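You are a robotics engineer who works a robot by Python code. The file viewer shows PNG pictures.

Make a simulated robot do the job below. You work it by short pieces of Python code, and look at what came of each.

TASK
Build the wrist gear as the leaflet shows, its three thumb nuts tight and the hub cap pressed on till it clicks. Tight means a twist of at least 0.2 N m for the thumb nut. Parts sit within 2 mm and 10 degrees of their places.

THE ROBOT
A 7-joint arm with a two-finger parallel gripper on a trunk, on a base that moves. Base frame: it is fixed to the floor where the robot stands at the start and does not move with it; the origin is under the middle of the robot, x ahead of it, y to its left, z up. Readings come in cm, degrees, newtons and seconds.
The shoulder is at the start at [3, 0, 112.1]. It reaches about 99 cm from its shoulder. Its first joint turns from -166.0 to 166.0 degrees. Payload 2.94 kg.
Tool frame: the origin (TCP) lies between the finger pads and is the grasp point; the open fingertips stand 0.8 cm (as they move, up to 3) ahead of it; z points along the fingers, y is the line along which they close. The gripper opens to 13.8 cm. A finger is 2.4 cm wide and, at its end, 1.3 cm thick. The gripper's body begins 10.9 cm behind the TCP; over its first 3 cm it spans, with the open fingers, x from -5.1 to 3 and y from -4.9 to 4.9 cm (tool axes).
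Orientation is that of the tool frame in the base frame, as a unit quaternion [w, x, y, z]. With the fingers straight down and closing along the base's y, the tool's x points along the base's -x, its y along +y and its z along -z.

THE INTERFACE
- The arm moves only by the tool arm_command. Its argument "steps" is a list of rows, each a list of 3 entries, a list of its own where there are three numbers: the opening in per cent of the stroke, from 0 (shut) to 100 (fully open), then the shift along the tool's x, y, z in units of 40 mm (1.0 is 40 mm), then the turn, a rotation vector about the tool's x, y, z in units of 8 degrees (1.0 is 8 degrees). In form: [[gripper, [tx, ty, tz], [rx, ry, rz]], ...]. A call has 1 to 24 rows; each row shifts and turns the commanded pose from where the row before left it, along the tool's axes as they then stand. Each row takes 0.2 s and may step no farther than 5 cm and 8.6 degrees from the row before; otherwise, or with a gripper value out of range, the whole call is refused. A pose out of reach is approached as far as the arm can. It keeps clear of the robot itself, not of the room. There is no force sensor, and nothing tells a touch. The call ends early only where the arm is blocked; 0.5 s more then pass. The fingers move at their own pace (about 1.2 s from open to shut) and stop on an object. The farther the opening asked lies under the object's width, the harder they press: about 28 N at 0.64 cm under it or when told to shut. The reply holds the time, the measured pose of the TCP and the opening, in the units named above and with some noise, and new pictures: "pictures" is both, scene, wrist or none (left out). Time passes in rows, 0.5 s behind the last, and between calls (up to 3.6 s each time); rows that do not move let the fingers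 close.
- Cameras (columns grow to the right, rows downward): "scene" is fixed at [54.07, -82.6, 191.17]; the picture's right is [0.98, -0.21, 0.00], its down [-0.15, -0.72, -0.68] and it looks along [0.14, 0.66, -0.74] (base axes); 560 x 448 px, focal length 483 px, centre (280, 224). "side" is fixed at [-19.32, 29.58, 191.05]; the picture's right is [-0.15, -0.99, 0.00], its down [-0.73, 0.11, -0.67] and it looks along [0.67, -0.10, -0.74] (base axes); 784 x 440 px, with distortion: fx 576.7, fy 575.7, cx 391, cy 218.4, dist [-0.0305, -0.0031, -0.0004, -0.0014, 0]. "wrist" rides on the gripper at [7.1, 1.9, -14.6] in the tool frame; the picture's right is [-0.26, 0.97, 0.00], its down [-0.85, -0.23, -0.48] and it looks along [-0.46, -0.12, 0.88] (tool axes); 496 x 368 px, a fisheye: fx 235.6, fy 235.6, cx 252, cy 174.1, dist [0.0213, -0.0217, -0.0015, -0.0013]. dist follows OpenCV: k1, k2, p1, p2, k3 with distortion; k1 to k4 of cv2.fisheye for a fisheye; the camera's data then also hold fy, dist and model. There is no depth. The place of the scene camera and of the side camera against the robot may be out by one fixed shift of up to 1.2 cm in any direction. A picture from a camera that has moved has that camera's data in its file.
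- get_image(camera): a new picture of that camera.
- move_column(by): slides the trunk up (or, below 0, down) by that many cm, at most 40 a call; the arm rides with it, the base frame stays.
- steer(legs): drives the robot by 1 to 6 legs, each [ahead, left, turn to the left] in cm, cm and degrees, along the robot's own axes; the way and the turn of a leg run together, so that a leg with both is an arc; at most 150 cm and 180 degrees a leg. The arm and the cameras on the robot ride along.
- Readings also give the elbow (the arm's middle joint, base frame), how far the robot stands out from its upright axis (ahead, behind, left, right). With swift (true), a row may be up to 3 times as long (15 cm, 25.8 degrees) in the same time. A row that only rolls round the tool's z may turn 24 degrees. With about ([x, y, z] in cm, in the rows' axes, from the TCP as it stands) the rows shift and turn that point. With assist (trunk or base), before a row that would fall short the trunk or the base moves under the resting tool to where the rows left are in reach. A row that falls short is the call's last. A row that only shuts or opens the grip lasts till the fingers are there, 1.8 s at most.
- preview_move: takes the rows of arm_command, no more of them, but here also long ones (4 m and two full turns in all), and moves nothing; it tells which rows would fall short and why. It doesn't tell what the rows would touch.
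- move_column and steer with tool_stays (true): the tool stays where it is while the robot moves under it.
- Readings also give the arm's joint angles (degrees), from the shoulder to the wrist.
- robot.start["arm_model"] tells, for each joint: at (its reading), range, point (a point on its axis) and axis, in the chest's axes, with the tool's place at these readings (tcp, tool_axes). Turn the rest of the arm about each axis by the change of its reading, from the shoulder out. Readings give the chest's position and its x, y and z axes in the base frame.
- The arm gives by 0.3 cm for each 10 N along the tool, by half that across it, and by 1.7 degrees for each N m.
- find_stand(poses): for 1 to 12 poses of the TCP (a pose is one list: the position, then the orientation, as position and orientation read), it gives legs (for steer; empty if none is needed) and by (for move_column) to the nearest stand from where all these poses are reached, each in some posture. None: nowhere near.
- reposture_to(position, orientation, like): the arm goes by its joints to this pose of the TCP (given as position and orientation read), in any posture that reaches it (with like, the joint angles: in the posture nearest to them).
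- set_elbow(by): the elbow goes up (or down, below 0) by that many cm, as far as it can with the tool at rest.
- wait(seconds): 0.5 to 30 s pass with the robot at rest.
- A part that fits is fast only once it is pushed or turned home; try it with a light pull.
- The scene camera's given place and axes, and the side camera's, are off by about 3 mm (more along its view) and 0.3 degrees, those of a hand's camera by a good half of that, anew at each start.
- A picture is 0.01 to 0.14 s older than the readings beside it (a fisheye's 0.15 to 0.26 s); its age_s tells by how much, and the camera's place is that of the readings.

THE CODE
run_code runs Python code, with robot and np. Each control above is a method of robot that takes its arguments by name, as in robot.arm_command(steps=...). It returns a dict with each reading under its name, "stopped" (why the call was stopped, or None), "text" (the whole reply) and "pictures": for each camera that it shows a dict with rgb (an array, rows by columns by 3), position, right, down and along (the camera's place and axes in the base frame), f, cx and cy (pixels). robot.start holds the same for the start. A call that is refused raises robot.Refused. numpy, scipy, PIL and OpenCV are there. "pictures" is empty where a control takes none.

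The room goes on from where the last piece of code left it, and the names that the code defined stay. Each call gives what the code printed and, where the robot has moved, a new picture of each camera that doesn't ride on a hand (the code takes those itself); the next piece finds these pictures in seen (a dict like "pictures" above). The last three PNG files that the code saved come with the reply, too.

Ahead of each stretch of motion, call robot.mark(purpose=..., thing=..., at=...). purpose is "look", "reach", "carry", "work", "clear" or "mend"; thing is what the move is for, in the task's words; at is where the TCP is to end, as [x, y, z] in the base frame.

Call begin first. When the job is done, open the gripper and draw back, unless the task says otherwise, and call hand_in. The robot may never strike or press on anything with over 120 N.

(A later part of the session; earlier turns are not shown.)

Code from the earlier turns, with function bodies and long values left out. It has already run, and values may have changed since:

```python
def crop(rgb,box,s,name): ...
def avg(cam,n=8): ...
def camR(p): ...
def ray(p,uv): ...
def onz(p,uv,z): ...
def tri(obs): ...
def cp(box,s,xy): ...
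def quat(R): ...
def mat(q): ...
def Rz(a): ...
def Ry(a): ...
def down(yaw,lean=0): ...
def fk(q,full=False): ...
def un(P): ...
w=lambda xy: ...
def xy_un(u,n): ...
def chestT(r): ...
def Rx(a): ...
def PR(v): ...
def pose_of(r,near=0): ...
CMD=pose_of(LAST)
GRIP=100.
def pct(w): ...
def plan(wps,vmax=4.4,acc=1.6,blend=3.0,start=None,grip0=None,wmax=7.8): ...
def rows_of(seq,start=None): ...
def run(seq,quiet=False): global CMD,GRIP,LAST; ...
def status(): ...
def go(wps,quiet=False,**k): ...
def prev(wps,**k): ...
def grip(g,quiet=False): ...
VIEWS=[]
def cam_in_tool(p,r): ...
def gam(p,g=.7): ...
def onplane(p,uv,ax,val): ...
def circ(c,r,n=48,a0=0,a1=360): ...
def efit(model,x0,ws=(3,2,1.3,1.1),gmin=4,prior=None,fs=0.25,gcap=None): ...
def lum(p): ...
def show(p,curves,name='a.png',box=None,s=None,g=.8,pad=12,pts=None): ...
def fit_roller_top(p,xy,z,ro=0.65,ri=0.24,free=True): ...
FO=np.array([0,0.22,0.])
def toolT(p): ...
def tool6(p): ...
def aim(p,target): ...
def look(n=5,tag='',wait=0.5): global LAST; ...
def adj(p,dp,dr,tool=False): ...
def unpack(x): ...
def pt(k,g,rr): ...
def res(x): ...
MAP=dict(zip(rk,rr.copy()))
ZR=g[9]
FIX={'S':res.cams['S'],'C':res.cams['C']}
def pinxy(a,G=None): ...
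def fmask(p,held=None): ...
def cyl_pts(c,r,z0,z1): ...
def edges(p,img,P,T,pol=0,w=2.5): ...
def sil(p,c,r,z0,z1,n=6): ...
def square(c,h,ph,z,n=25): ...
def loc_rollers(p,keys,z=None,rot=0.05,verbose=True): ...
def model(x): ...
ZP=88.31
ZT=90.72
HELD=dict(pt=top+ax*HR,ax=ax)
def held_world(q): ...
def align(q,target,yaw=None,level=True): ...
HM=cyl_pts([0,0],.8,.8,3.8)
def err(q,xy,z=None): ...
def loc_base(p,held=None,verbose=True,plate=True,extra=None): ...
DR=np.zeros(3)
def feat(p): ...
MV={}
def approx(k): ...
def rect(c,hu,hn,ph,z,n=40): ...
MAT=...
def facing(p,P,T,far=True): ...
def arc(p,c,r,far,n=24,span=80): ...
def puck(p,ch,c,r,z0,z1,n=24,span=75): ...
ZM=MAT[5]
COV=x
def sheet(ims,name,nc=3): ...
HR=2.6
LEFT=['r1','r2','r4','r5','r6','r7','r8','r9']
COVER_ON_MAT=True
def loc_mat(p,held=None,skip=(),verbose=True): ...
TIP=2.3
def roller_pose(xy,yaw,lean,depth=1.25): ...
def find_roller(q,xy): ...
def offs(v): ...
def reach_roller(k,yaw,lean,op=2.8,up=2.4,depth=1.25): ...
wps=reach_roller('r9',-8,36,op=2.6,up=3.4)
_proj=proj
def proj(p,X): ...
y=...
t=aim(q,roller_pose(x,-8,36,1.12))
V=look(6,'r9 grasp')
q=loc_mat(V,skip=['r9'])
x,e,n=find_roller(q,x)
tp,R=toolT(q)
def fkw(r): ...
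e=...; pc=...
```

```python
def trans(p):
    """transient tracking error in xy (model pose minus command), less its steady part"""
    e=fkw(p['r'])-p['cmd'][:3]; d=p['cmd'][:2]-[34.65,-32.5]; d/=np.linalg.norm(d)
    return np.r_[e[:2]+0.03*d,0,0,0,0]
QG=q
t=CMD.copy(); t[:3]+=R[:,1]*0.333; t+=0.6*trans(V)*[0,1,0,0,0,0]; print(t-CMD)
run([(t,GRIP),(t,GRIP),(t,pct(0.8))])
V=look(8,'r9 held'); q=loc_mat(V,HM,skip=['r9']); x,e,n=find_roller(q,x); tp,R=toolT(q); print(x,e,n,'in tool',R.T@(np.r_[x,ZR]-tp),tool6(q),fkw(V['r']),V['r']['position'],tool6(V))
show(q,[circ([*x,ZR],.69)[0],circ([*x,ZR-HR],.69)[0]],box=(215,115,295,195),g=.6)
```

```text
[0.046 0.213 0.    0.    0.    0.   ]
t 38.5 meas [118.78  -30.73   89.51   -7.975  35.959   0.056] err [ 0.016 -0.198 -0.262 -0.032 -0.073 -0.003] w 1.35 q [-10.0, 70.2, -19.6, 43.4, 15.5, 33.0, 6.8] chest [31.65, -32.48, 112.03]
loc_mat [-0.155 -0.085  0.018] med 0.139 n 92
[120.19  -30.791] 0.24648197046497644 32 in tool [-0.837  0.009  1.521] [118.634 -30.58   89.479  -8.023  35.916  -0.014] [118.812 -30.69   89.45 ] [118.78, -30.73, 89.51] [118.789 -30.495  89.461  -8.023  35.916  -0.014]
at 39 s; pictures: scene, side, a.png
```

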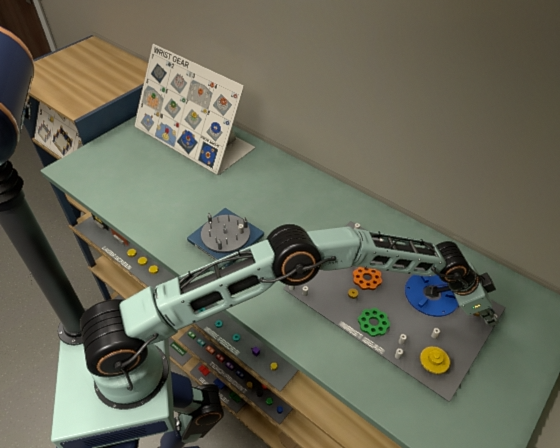

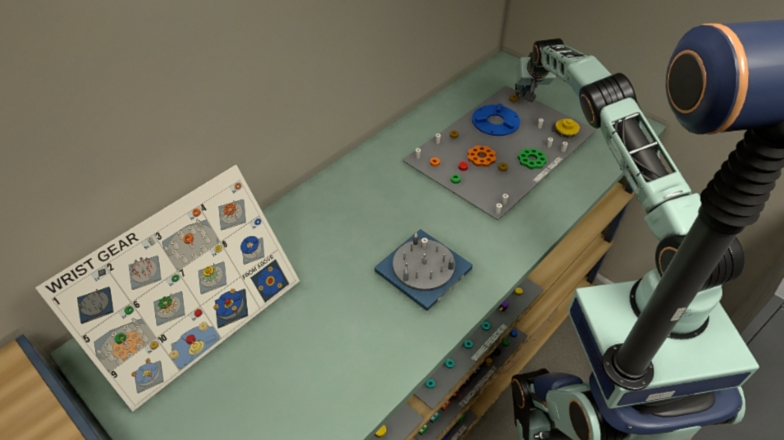

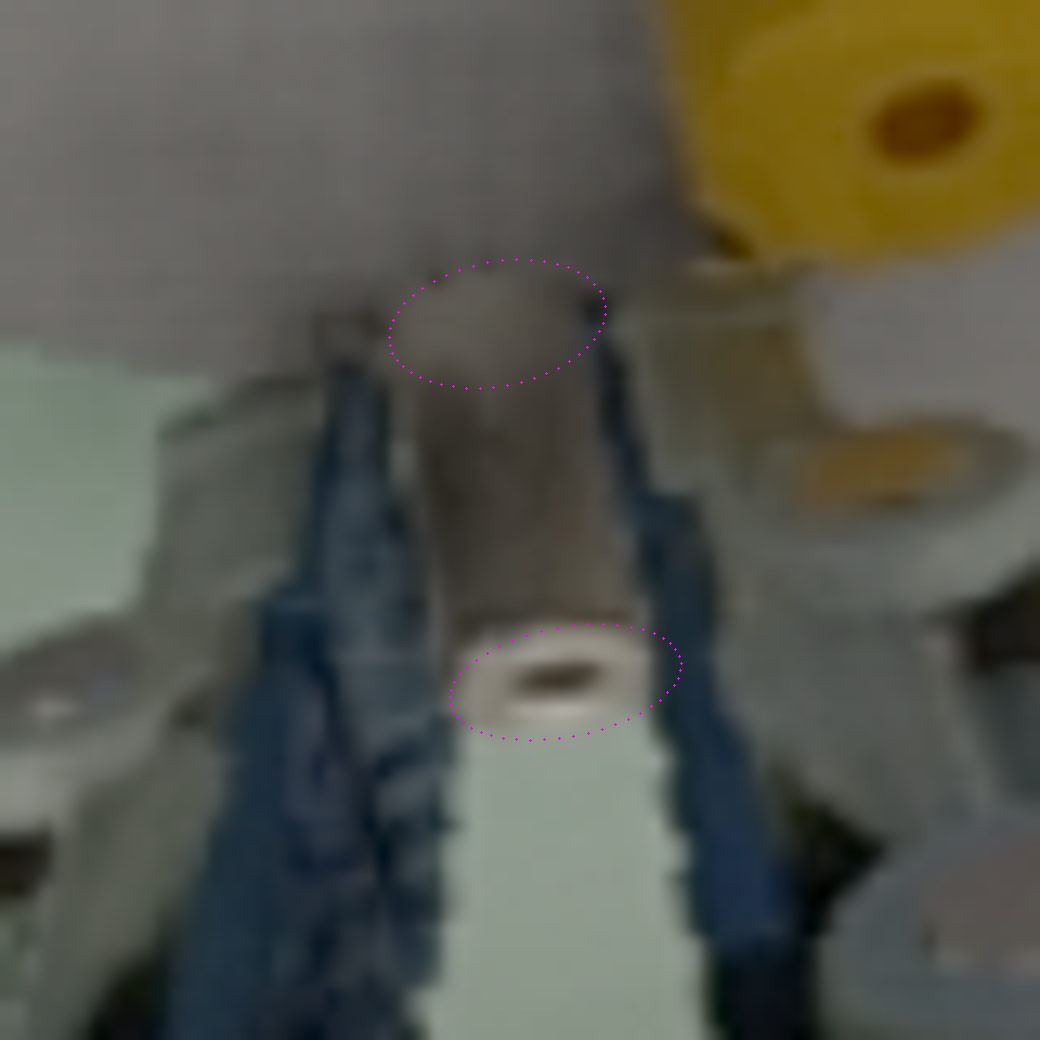

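```python
def set_held_roller(q,x):
    global HELD
    tp,R=toolT(q); top=R.T@(np.r_[x,ZR]-tp); top[1]=-0.012; ax=R.T@[0,0,-1]; ax[1]=0; HELD=dict(pt=top+ax*HR,ax=ax); print('held',top,ax)
def nominal(target,yaw):
    """command that should put the held point on target (near the base), axis plumb"""
    ax=HELD['ax']; lean=np.degrees(np.arctan2(ax[0],ax[2])); side=np.degrees(np.arcsin(-ax[1]/np.linalg.norm(ax)))
    v=np.r_[target,yaw,lean,0]
    if abs(side)>.01:
        v[5]=side
        if abs((PR(v)@ax)[2])<abs((PR(v*[1,1,1,1,1,-1])@ax)[2]): v[5]=-side
    R=PR(v); v[:3]-=R@(HELD['pt']+FO); return v+BOFF
BOFF=np.array([0.04,0.15,0.1,0,0.05,-0.2])
def carry(target,yaw,lift=4.5,clear=2.3,slow=0.7):
    t=nominal(target,yaw); a=CMD.copy(); a[2]+=lift
    m1=a+(t-a)*.4; m1[2]=max(t[2]+clear+.3,a[2]+1); b=t.copy(); b[2]+=clear; b2=t.copy(); b2[2]+=1.0
    return [(a,None,2.2),(m1,),(b,None,4.4),(b2,None,1.2),(t,None,slow)]
def heldmask():
    a=HELD['ax']; return np.array([HELD['pt']-a*h+[dx,dy,dz] for h in (0,HR) for dx in (-.7,.7) for dy in (-.7,.7) for dz in (-.3,.3)])
def check(a,tag,z=None,n=5,img=True):
    V=look(n,tag); q=loc_base(V,heldmask()); e=err(q,pinxy(a),z); b,ax=held_world(q); print(tag,'err',*e,'trans',trans(V)[:2])
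    if img: q['im']=show(q,[circ(b,.7)[0],circ(b-ax*HR,.7)[0],sil(q,pinxy(a),.24,ZP,ZT)[0]],box=(220,110,300,190))
    return q,e[0]
set_held_roller(q,x)
wps=carry([*pinxy(0),ZT+.5],38.4); prev(wps); print(wps[-1][0])
robot.mark(purpose='carry',thing='roller',at=[*map(float,wps[-1][0][:3]-[0,0,2.9])])
go(wps); LEFT.remove('r9')
q,e=check(0,'pin0')
```

```text
held [-0.837 -0.012  1.521] [0.587 0.    0.81 ]
22 rows; every row is in reach
[60.902  6.418 94.66  38.4   35.966 -0.2  ]
t 44.8 meas [60.66   6.27  94.63  38.207 35.952 -0.129] err [-0.242 -0.148 -0.03  -0.193 -0.014  0.071] w 1.35 q [-76.2, 15.4, -12.6, 137.2, 69.3, -13.1, -45.3] chest [31.65, -32.47, 112.05]
loc_base [0.214 0.041 0.071] med 0.098 n 187
pin0 err [0.054 0.039 0.505] [-0.034 -0.121] trans [-0.041 -0.143]
at 45 s; pictures: scene, side, a.png
```

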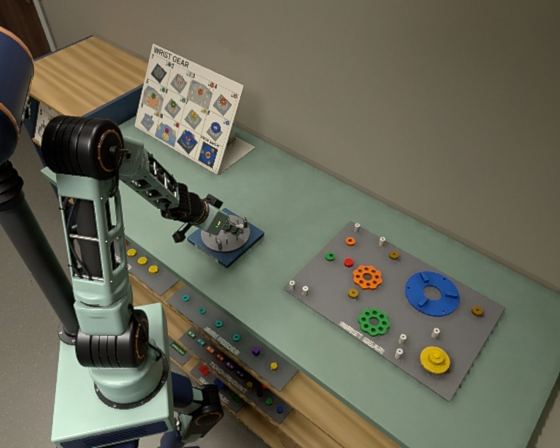

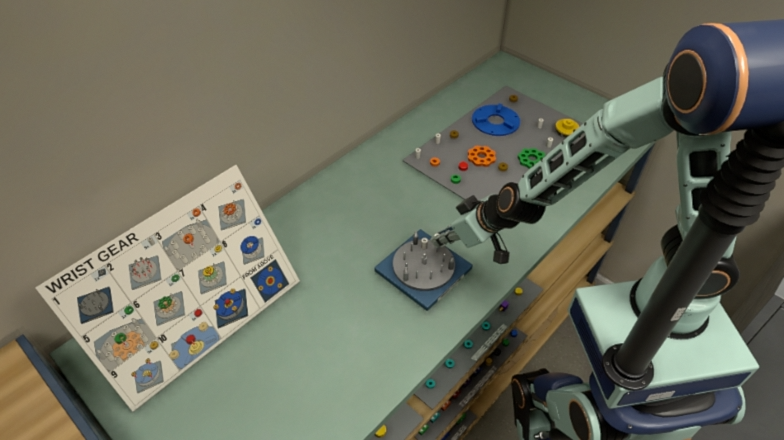

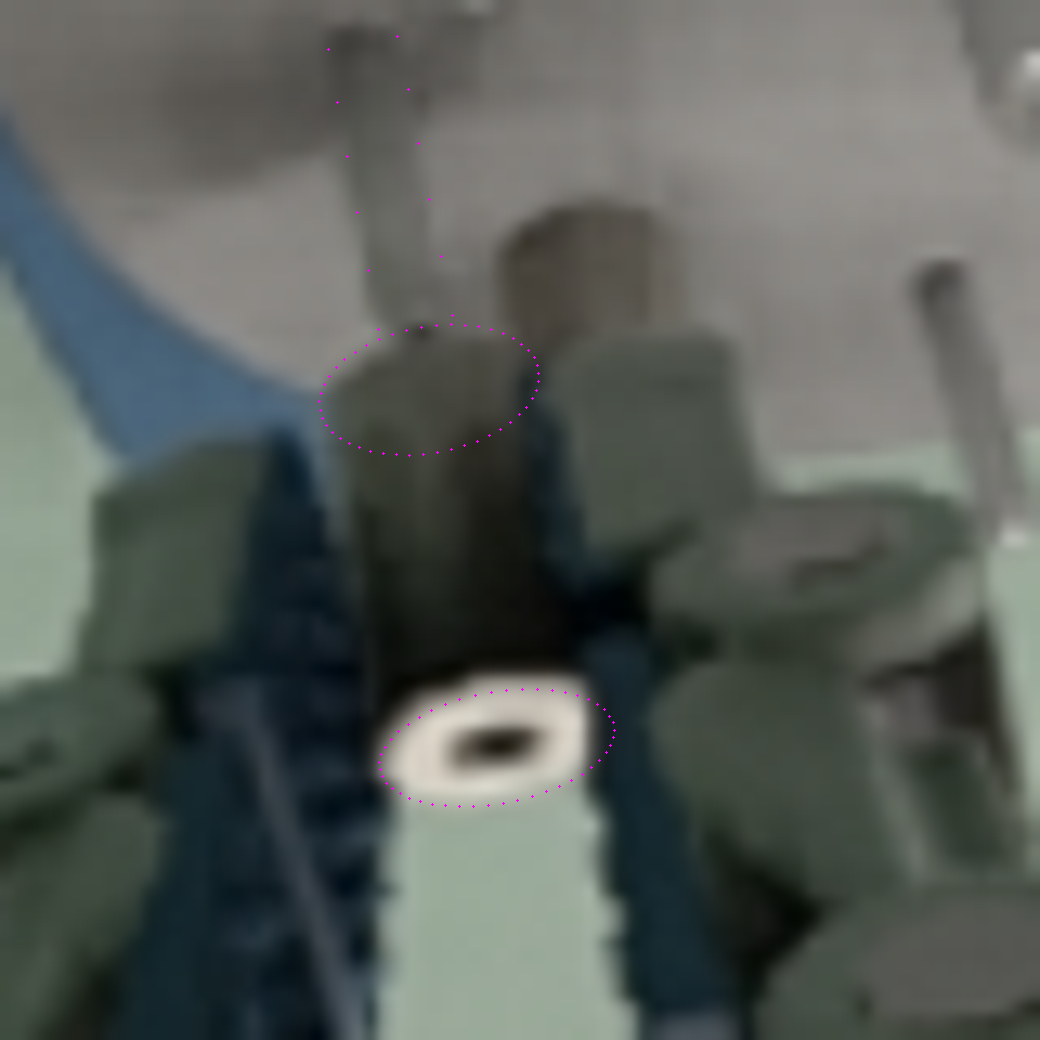

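```python
def insert(q,a,tag):
    t=align(q,[*pinxy(a),ZT+0.15],level=True)+0.6*trans(q)
    t[3:]=CMD[3:]+0.7*(t[3:]-CMD[3:])
    e0=fkw(q['r'])[2]-CMD[2]
    go([(t,None,0.25),(t-[0,0,0.95,0,0,0],None,0.4)],blend=.1,quiet=True)
    q2,e=check(a,tag+' in',n=3)
    if e[2]>-0.6 or np.hypot(*e[:2])>0.2: print('NOT IN'); return q2,False
    t=align(q2,[*pinxy(a),ZP-0.04],level=False); t[:2]=CMD[:2]+.5*(t[:2]-CMD[:2])
    go([(t,None,0.7)],quiet=True)
    q3,e=check(a,tag+' seat',z=ZP,n=3)
    sheet([q2['im'].resize((600,600)),q3['im'].resize((600,600))],'a.png',2)
    return q3,abs(e[2])<0.2
q,ok=insert(q,0,'pin0'); print(ok)
```

```text
loc_base [0.325 0.02  0.094] med 0.125 n 182
pin0 in err [ 0.32   0.06  -0.046] [0.819 0.772] trans [0.101 0.066]
NOT IN
False
at 47 s; pictures: scene, side, a.png
```

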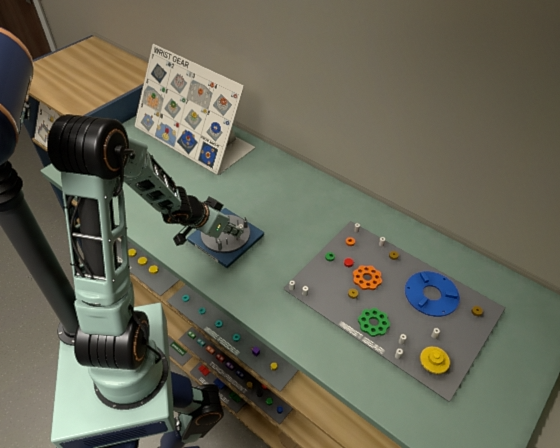

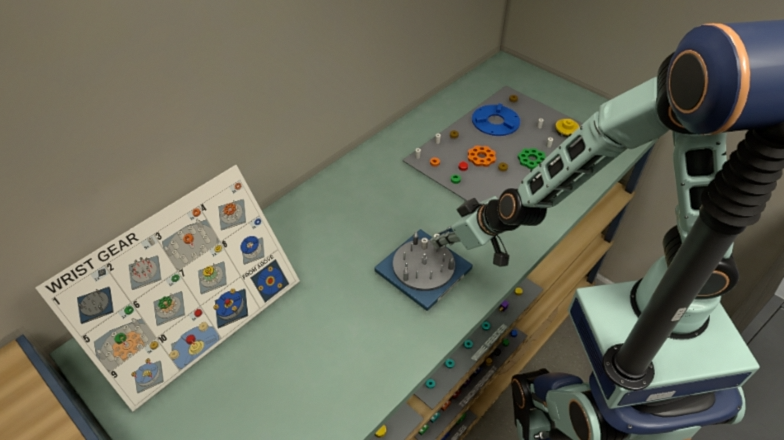

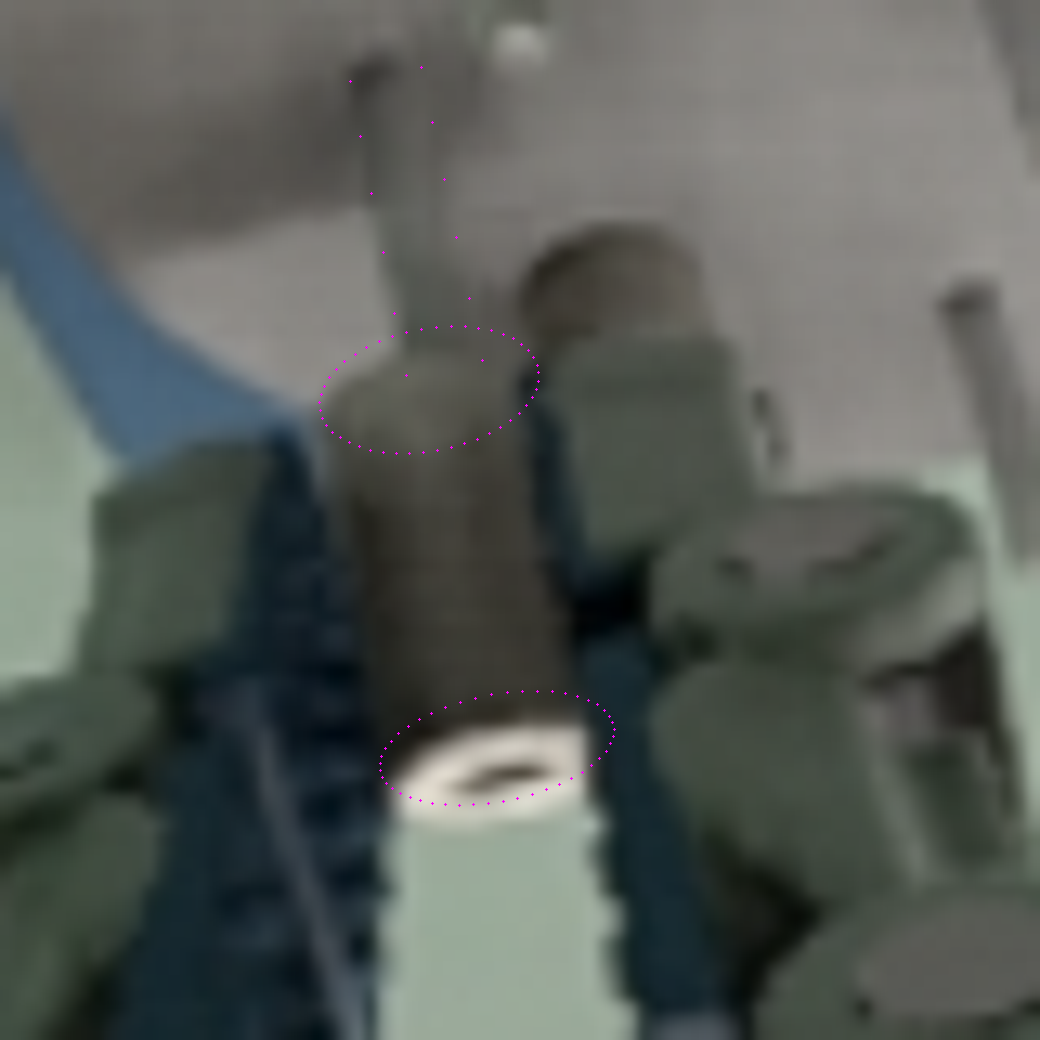

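```python
def fixed(n=6):
    o={}
    for c,nm in (('S','side'),('C','scene')):
        a=avg(nm,n); p=dict(FIX[c]); p['rgbf']=a['rgbf']; p['rgb']=a['rgb']; o[c]=feat(p)
    return o
FJ=fixed(); QJ=q
robot.mark(purpose='mend',thing='roller',at=[*map(float,CMD[:3]+[0,0,1.4])])
go([(CMD+[0,0,1.4,0,0,0],None,0.6)])
q,e=check(0,'pin0 lifted',n=10); FL=fixed(10)
b,ax=held_world(q); ims=[]
for F in (FJ,FL):
  for c in 'SC':
    u=proj(F[c],[*pinxy(0),91.8])[0].astype(int)
    ims.append(show(F[c],[circ(b,.7,16)[0],circ(b-ax*HR,.7,16)[0],sil(F[c],pinxy(0),.24,ZP,ZT)[0]],None,box=(u[0]-18,u[1]-18,u[0]+18,u[1]+18),s=16))
sheet(ims,'b.png',2)
```

```text
t 48.1 meas [60.72   6.25  94.67  38.32  35.837 -0.126] err [-0.101 -0.035 -0.082 -0.043 -0.201  0.01 ] w 1.35 q [-76.3, 15.2, -13.0, 137.2, 69.6, -12.9, -45.9] chest [31.64, -32.54, 112.11]
loc_base [0.139 0.011 0.032] med 0.102 n 188
pin0 lifted err [ 0.131 -0.076  0.618] [ 0.074 -0.079] trans [ 0.075 -0.166]
at 49 s; pictures: scene, side, a.png, b.png
```

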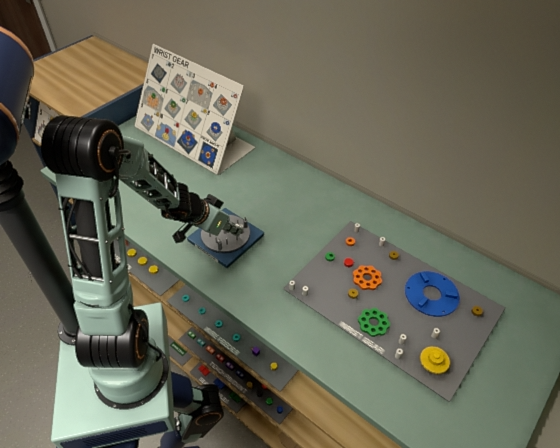

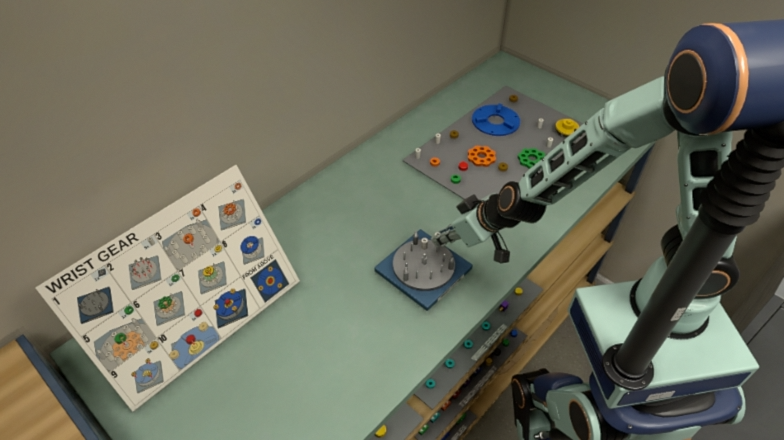

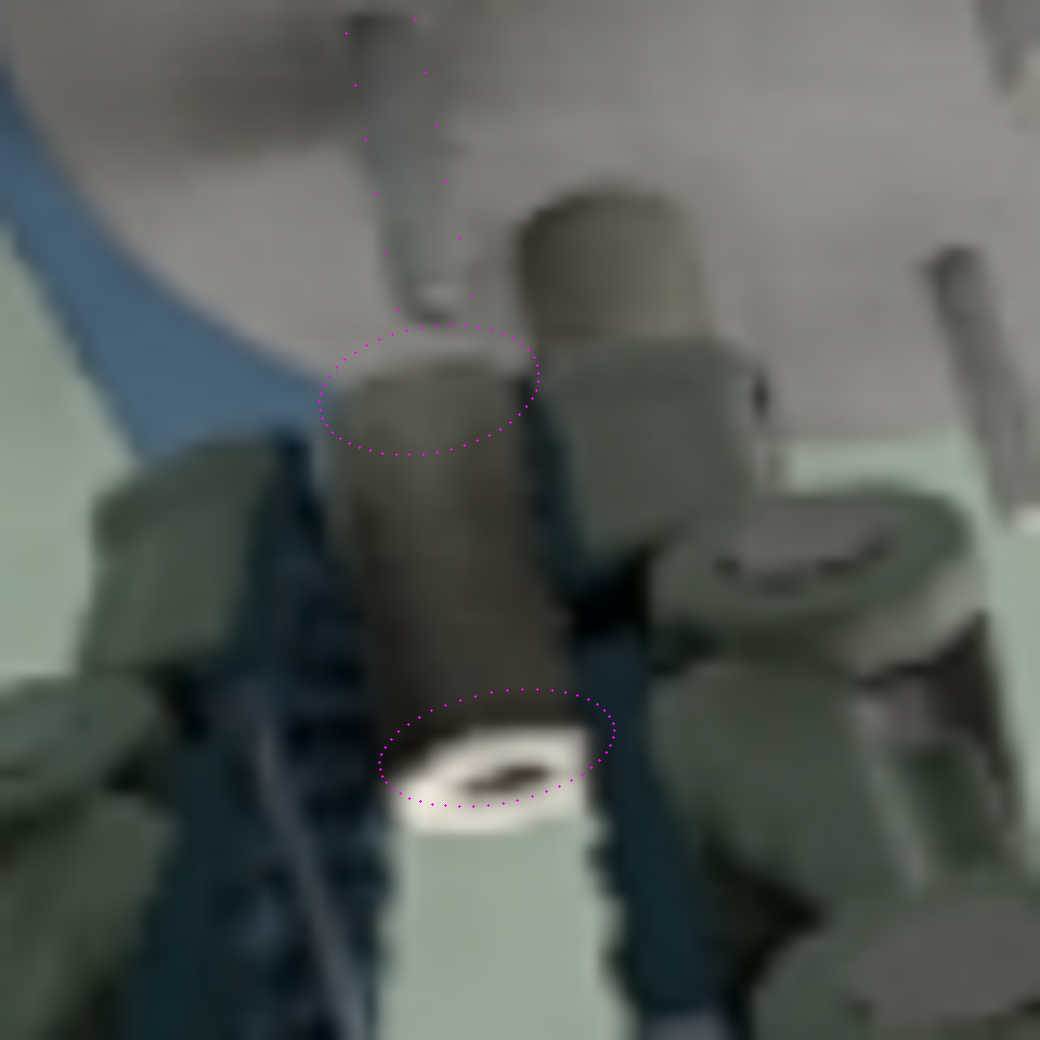

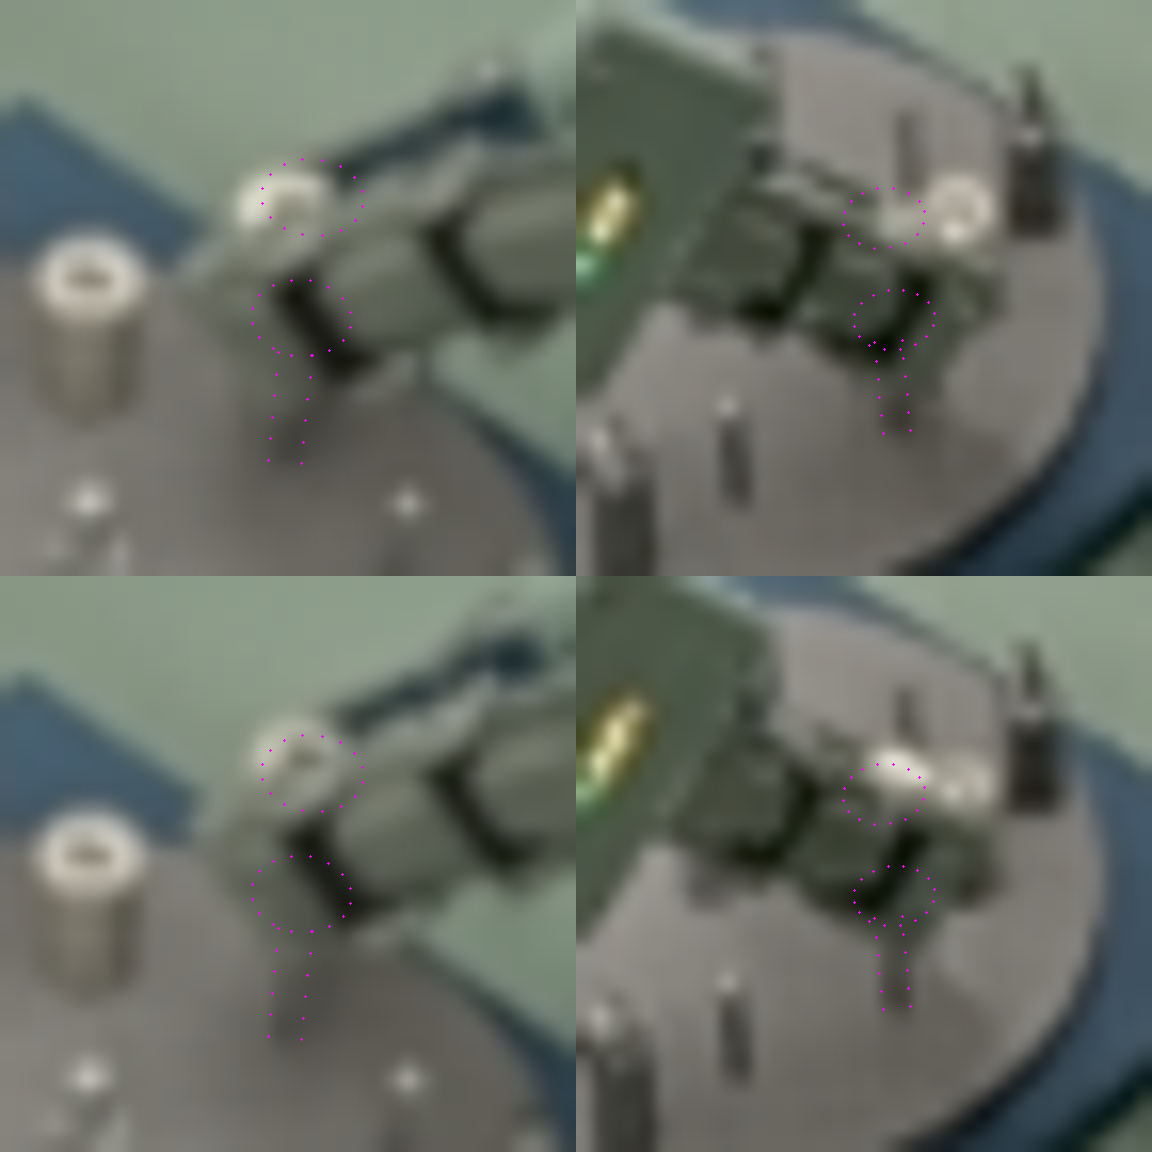

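```python
def circ3(c,ax,r,n=36,a0=0,a1=360,ref=None):
    """circle about axis ax (pointing 'up' out of the face); angle 0 along ref"""
    ax=np.array(ax,float)/np.linalg.norm(ax); ref=np.array([1.,0,0]) if ref is None else np.array(ref,float)
    e1=ref-ax*(ref@ax); e1/=np.linalg.norm(e1); e2=np.cross(ax,e1); a=np.radians(np.linspace(a0,a1,n,endpoint=(a1-a0)<360))[:,None]
    return np.array(c)+r*(np.cos(a)*e1+np.sin(a)*e2), -np.sin(a)*e1+np.cos(a)*e2
QL=q; S=FL['S']
# local offset of the side camera from the seated roller
x,e,n=efit(lambda x:[(S,S['L'],*circ([x[0],x[1],ZP+HR],.69,24),1),(S,S['L'],*circ([x[0],x[1],ZP+HR],.28,12),-1)],pinxy(40),ws=(1.5,1.1)); dS=x-pinxy(40); print('side offset',dS,e,n)
S2=adj(S,np.r_[-dS,0],DR)
def rpose(q,y):
    tp,R=toolT(q); a=np.radians(y[2]); ax=np.array([np.sin(a),0,np.cos(a)]); top=np.array([y[0],y[3],y[1]]); return tp+R@top,-(R@ax)
def rmodel(q,y,side=None,bottom=True):
    p=dict(q); p.pop('mask',None); c,up=rpose(q,y); ref=q['position']-c
    o=[(p,p['L'],*circ3(c,up,.69,14,-75,35,ref),1),(p,p['L'],*circ3(c,up,.69,12,150,235,ref),1),(p,p['L'],*circ3(c,up,.28,16),-1)]
    if bottom: o.append((p,p['L'],*circ3(c-up*HR,up,.69,10,-45,25,ref),-1))
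    if side is not None:
        ref=side['position']-c; o+=[(side,side['L'],*circ3(c,up,.69,14,90,270,ref),1),(side,side['L'],*circ3(c,up,.28,12),-1)]
    return o
Q_before=loc_base([v for v in VIEWS if v['tag']=='pin0'][0],heldmask())
for nm,qq,y0,sd in (('before',Q_before,[-0.837,1.521,35.9,-.012],None),('now',QL,[-1.05,1.45,43,-.012],None),('now+side',QL,[-1.05,1.45,43,-.012],S2)):
    y,e,n=efit(lambda y:rmodel(qq,y,sd),y0,ws=(2,1.4,1.1),prior=lambda y:np.r_[(y[3]+.012)/.02*.2,(y[1]-1.5)*.2]); c,up=rpose(qq,y); print(nm,y,e,n,'foot',c-up*HR-[*pinxy(0),ZT],up)
YN=y
show(QL,[m[2] for m in rmodel(QL,y)]+[circ3(c-up*HR,up,.69)[0]],'a.png',box=(230,125,280,185))
u=proj(S2,c)[0].astype(int); show(S2,[circ3(c,up,.69)[0],circ3(c,up,.28)[0],circ([*pinxy(40),ZP+HR],.69)[0]],'b.png',box=(u[0]-20,u[1]-10,u[0]+10,u[1]+15))
```

```text
side offset [0.032 0.016] 0.14552622646415236 36
loc_base [0.214 0.041 0.071] med 0.098 n 187
before [-1.007  1.972 33.431 -0.051] 0.15690448794656567 49 foot [0.483 0.326 0.24 ] [-0.034 -0.025  0.999]
now [-1.168  1.728 39.444 -0.036] 0.11195010286750048 48 foot [0.327 0.047 0.649] [0.047 0.039 0.998]
now+side [-1.084  1.549 38.884 -0.022] 0.12092882972187538 74 foot [ 0.201 -0.034  0.743] [0.039 0.033 0.999]
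at 49 s; pictures: a.png, b.png
```

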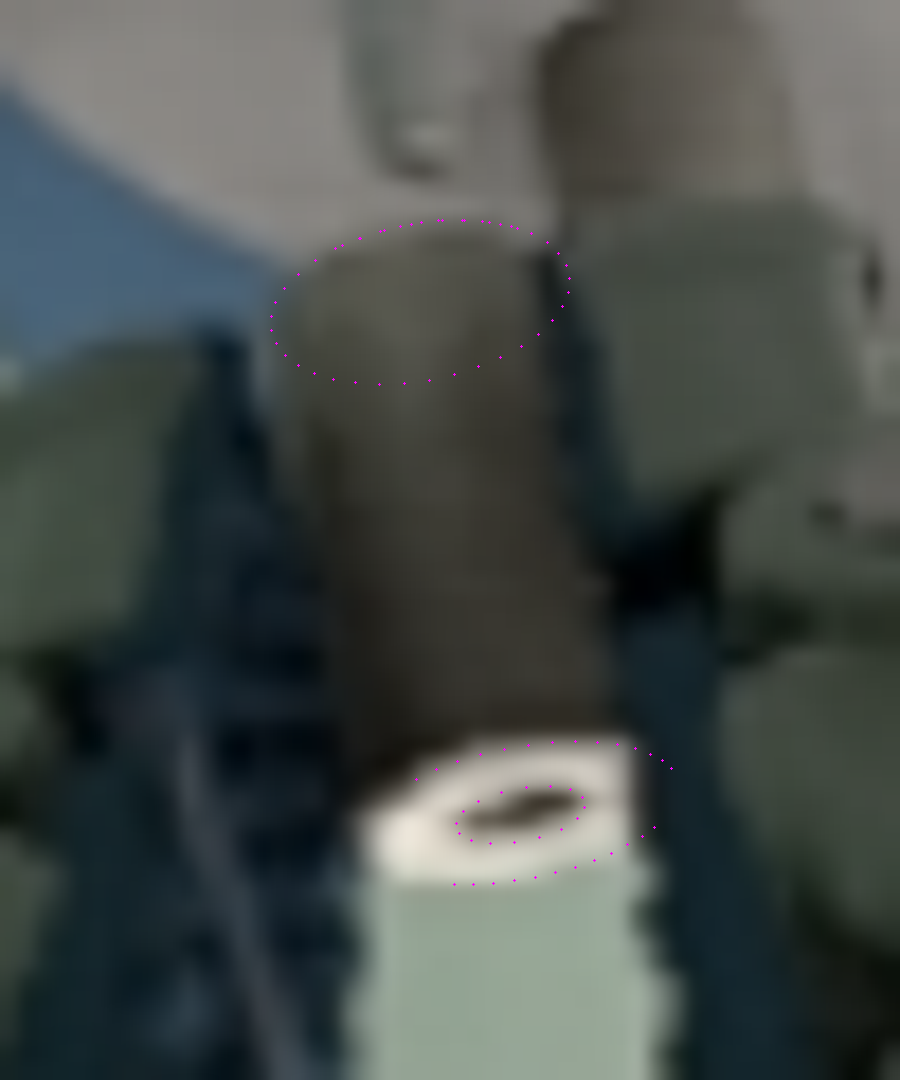

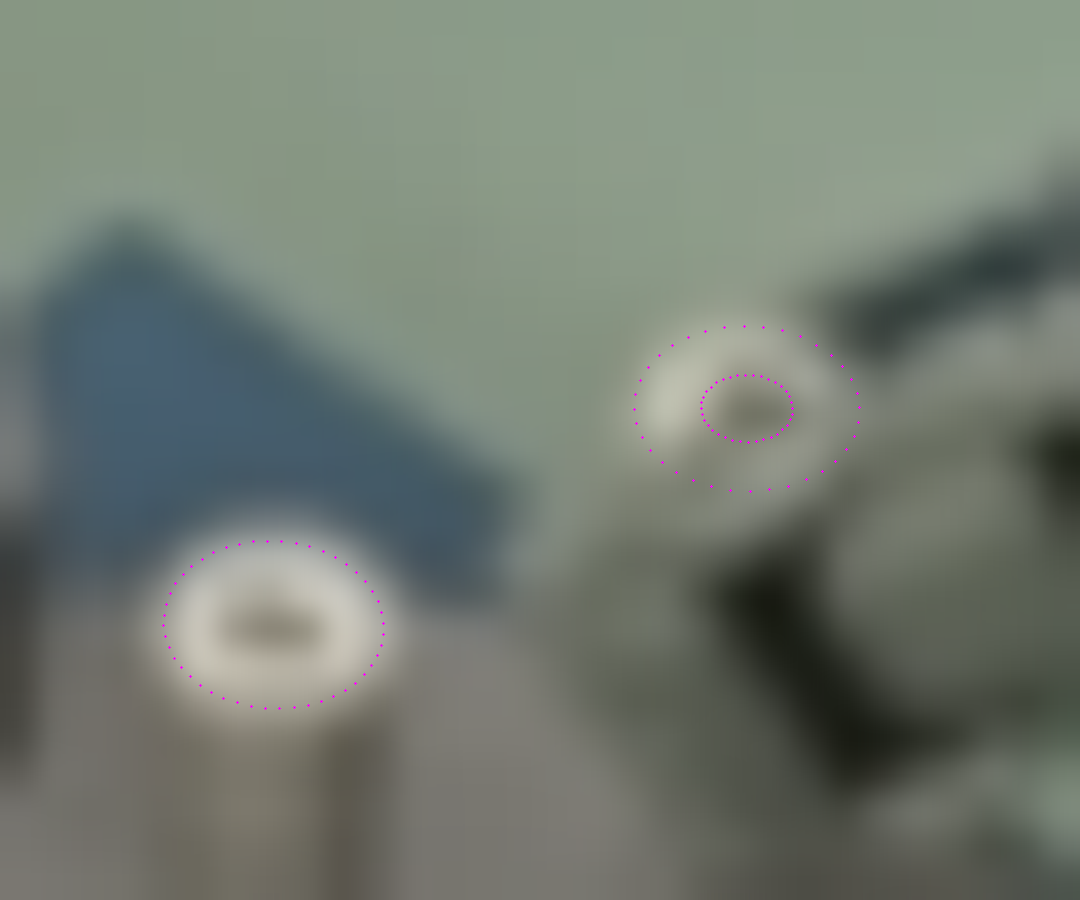

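```python
a_=np.radians(41.3); ax=np.array([np.sin(a_),0,np.cos(a_)]); HELD=dict(pt=np.array([-1.075,-0.02,1.535])+ax*HR,ax=ax)
print(err(QL,pinxy(0)))
t=align(QL,[*pinxy(0),ZT+0.35],yaw=-20)+0.6*trans(QL); print(t)
prev([(t,)])
robot.mark(purpose='mend',thing='roller',at=[*map(float,t[:3])])
go([(t+[0,0,.25,0,0,0],None,2.0),(t,None,.2)],blend=.3)
q,e=check(0,'pin0 again',n=10); FL=fixed(10); S2=adj(FL['S'],np.r_[-dS,0],DR)
y,e,n=efit(lambda y:rmodel(q,y,S2),YN,ws=(2,1.4,1.1),prior=lambda y:np.r_[(y[3]+.012)/.02*.2,(y[1]-1.5)*.2]); c,up=rpose(q,y); print(y,e,n,'top',c-[*pinxy(0),ZT])
b,ax=held_world(q); ims=[]
for p in (S2,FL['C']):
    u=proj(p,[*pinxy(0),91.8])[0].astype(int)
    ims.append(show(p,[circ(b,.7,16)[0],circ(b-ax*HR,.7,16)[0],sil(p,pinxy(0),.24,ZP,ZT)[0]],None,box=(u[0]-18,u[1]-18,u[0]+18,u[1]+18),s=18))
sheet(ims,'b.png',2)
```

```text
(array([ 0.102, -0.109,  0.757]), array([-4.156, -3.397]))
[60.246  6.67  94.188 18.28  41.404 -0.004]
6 rows; every row is in reach
t 50.6 meas [60.12   6.63  94.12  18.336 41.379 -0.039] err [-0.126 -0.04  -0.068  0.056 -0.025 -0.036] w 1.35 q [-84.3, 21.3, -9.8, 132.9, 92.8, -30.7, -42.0] chest [31.64, -32.53, 112.12]
loc_base [ 0.166 -0.099  0.017] med 0.105 n 154
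pin0 again err [-0.006  0.025  0.42 ] [0.112 0.108] trans [-0.015 -0.04 ]
[-1.087  1.574 39.08  -0.023] 0.11113547549152611 70 top [0.023 0.028 2.999]
at 51 s; pictures: scene, side, a.png, b.png
```

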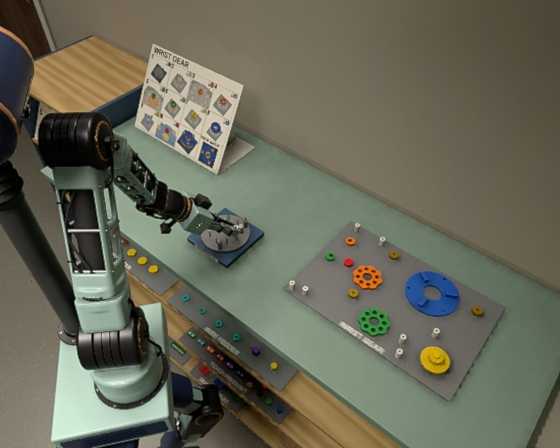

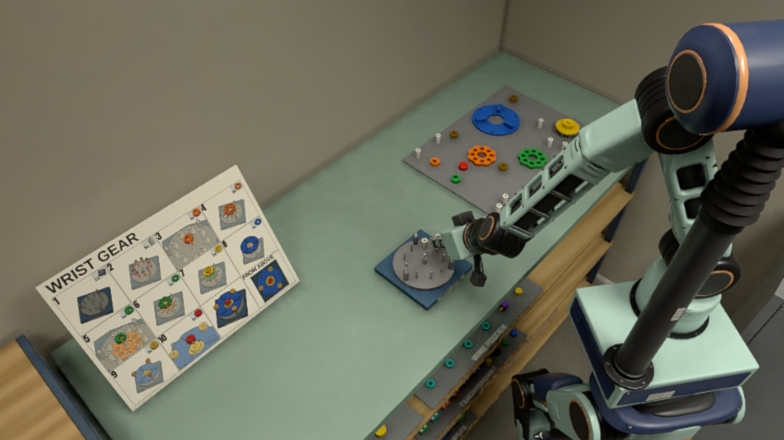

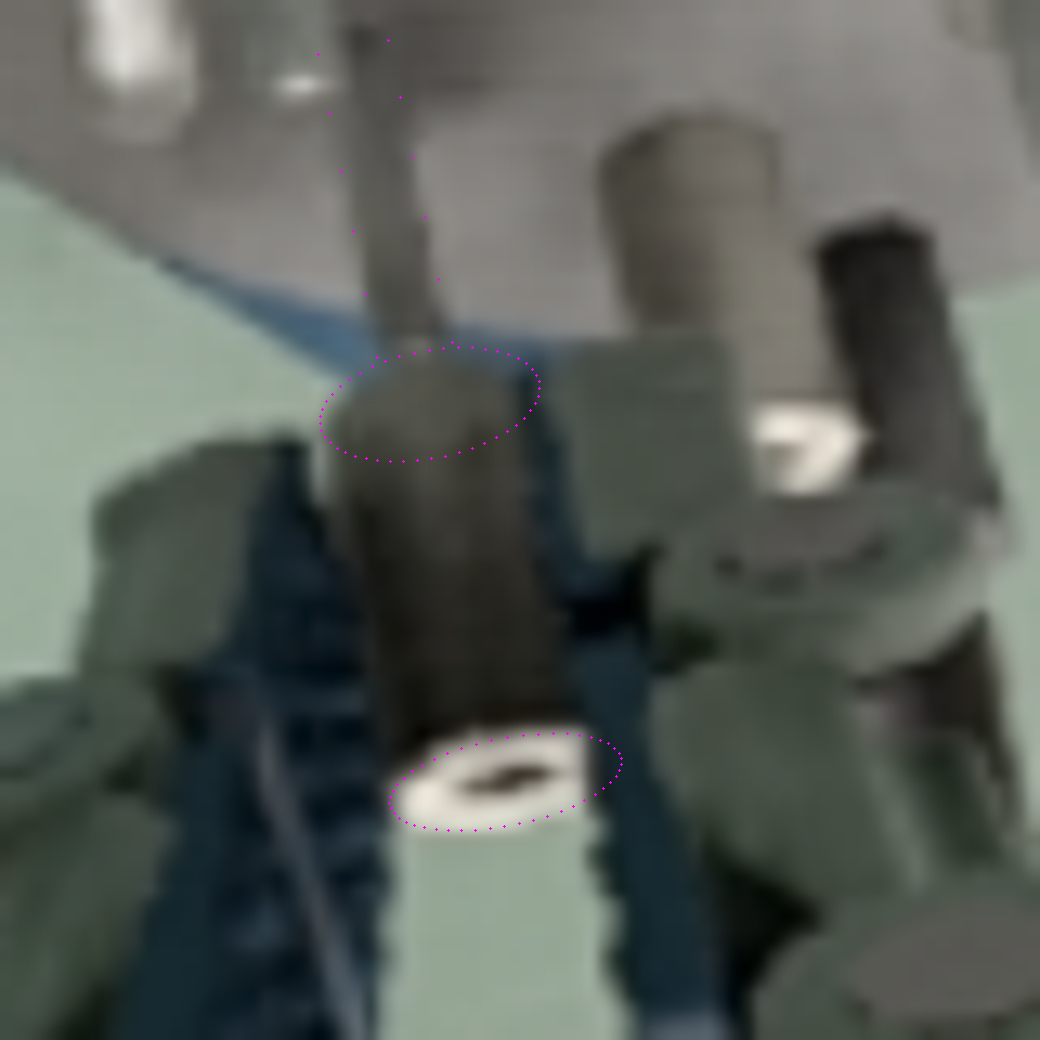

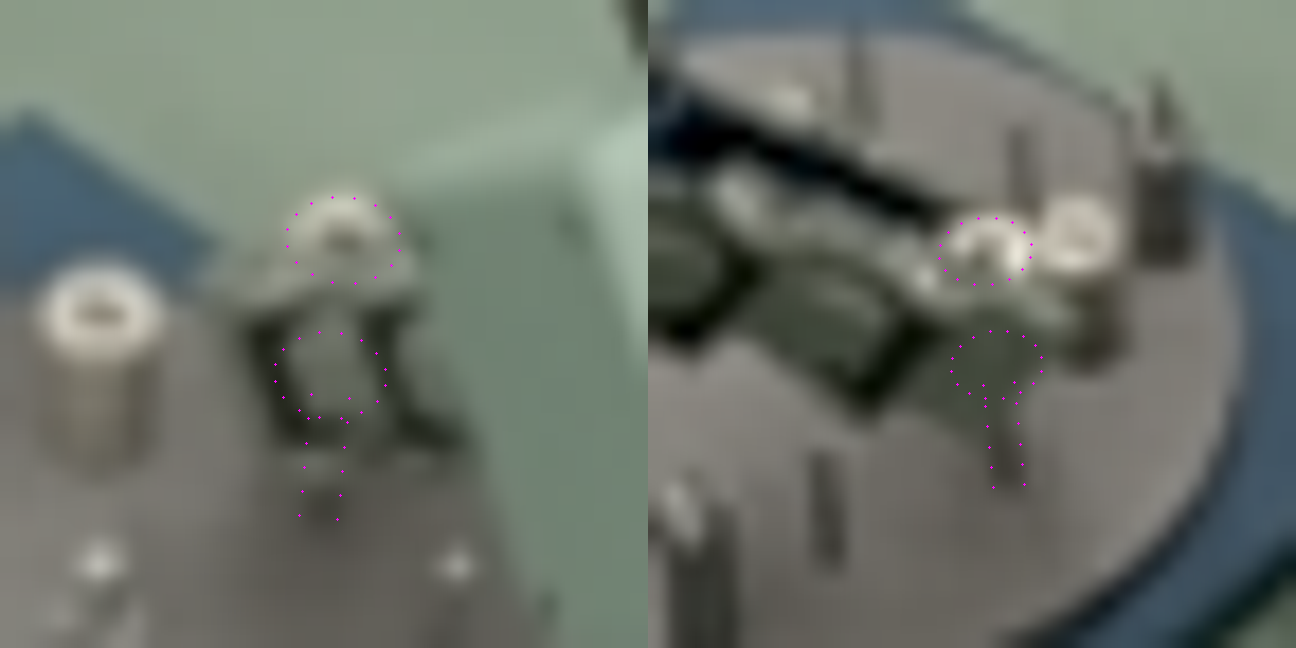

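```python
d=np.array([np.cos(np.radians(18.3)),np.sin(np.radians(18.3))])
t=align(q,[*(pinxy(0)-0.05*d),ZT-0.3],level=False)+0.6*trans(q); print(t-CMD)
go([(t+[0,0,.4,0,0,0],None,.2),(t,None,.15)],blend=.1)
q,e=check(0,'pin0 touch',n=5)
```

```text
[-0.051 -0.064 -0.72   0.     0.    -0.   ]
t 52.4 meas [60.09   6.57  93.51  18.415 41.284  0.071] err [-0.105 -0.035  0.041  0.135 -0.12   0.075] w 1.35 q [-84.3, 22.2, -9.9, 133.3, 90.0, -30.2, -39.0] chest [31.63, -32.52, 112.12]
loc_base [ 0.256 -0.142  0.065] med 0.092 n 148
pin0 touch err [-0.003 -0.005 -0.286] [0.016 0.311] trans [-0.001 -0.02 ]
at 53 s; pictures: scene, side, a.png
```

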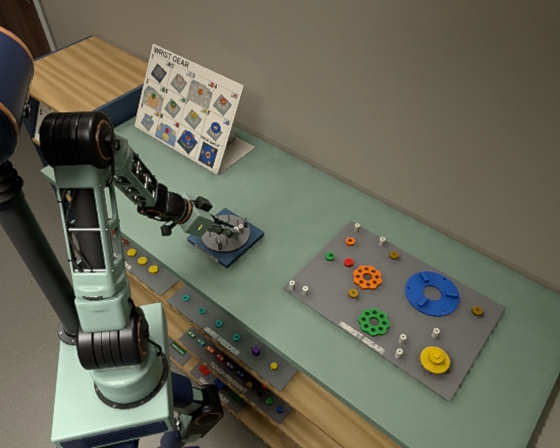

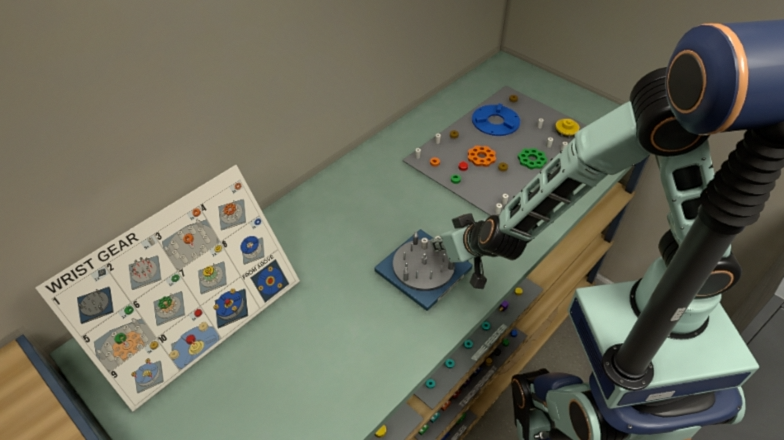

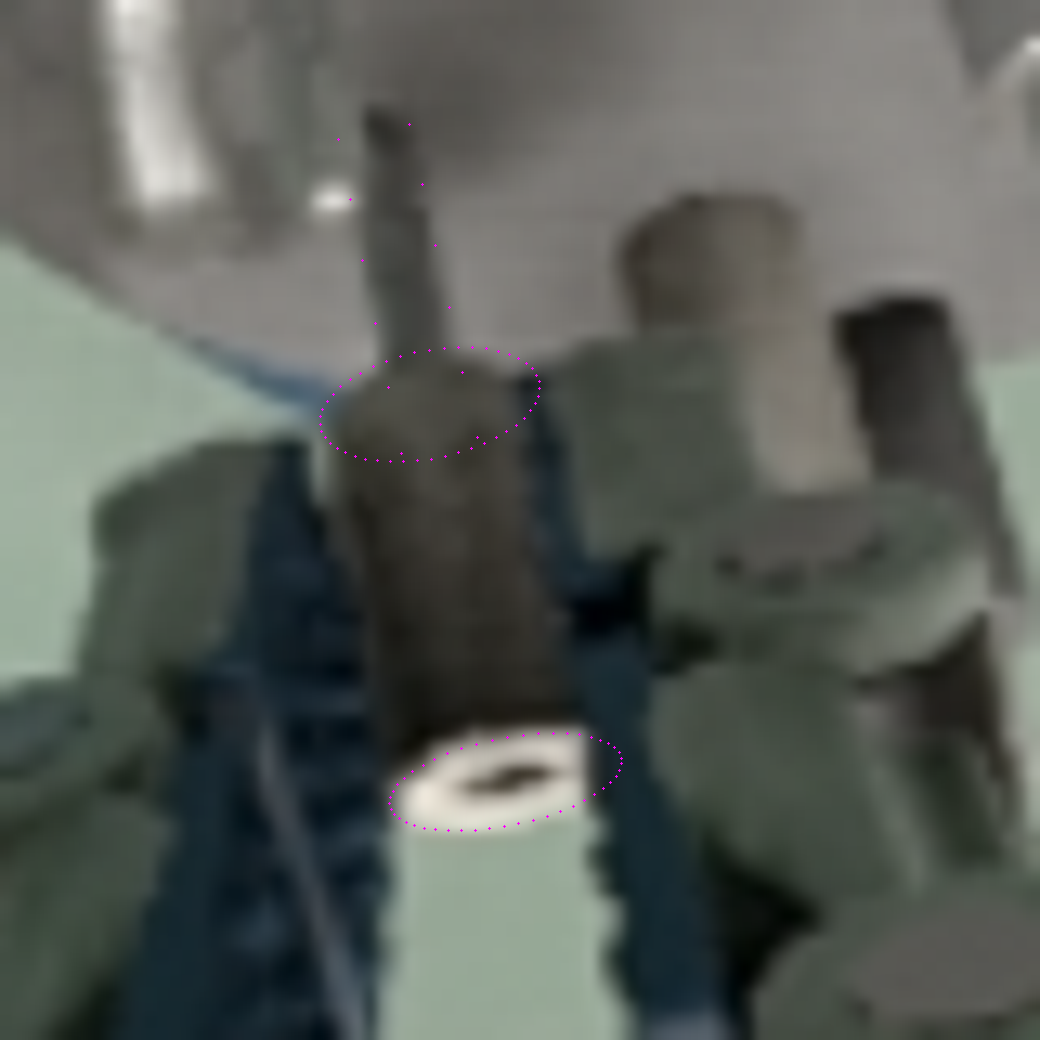

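```python
robot.mark(purpose='carry',thing='roller',at=[*map(float,CMD[:3]-[0,0,2.1])])
t=align(q,[*pinxy(0),ZP+0.0],level=False); t[:2]=CMD[:2]
go([(t,None,.45)])
q,e=check(0,'pin0 seat',z=ZP,n=5)
```

```text
t 54.2 meas [60.13   6.66  91.41  18.181 41.654  0.102] err [-0.065  0.055  0.065 -0.099  0.25   0.105] w 1.35 q [-84.3, 25.9, -9.7, 133.2, 84.7, -30.3, -32.0] chest [31.63, -32.54, 112.12]
loc_base [ 0.282 -0.088  0.134] med 0.098 n 138
pin0 seat err [-0.006  0.004 -0.008] [0.151 0.172] trans [-0.004  0.003]
at 55 s; pictures: scene, side, a.png
```

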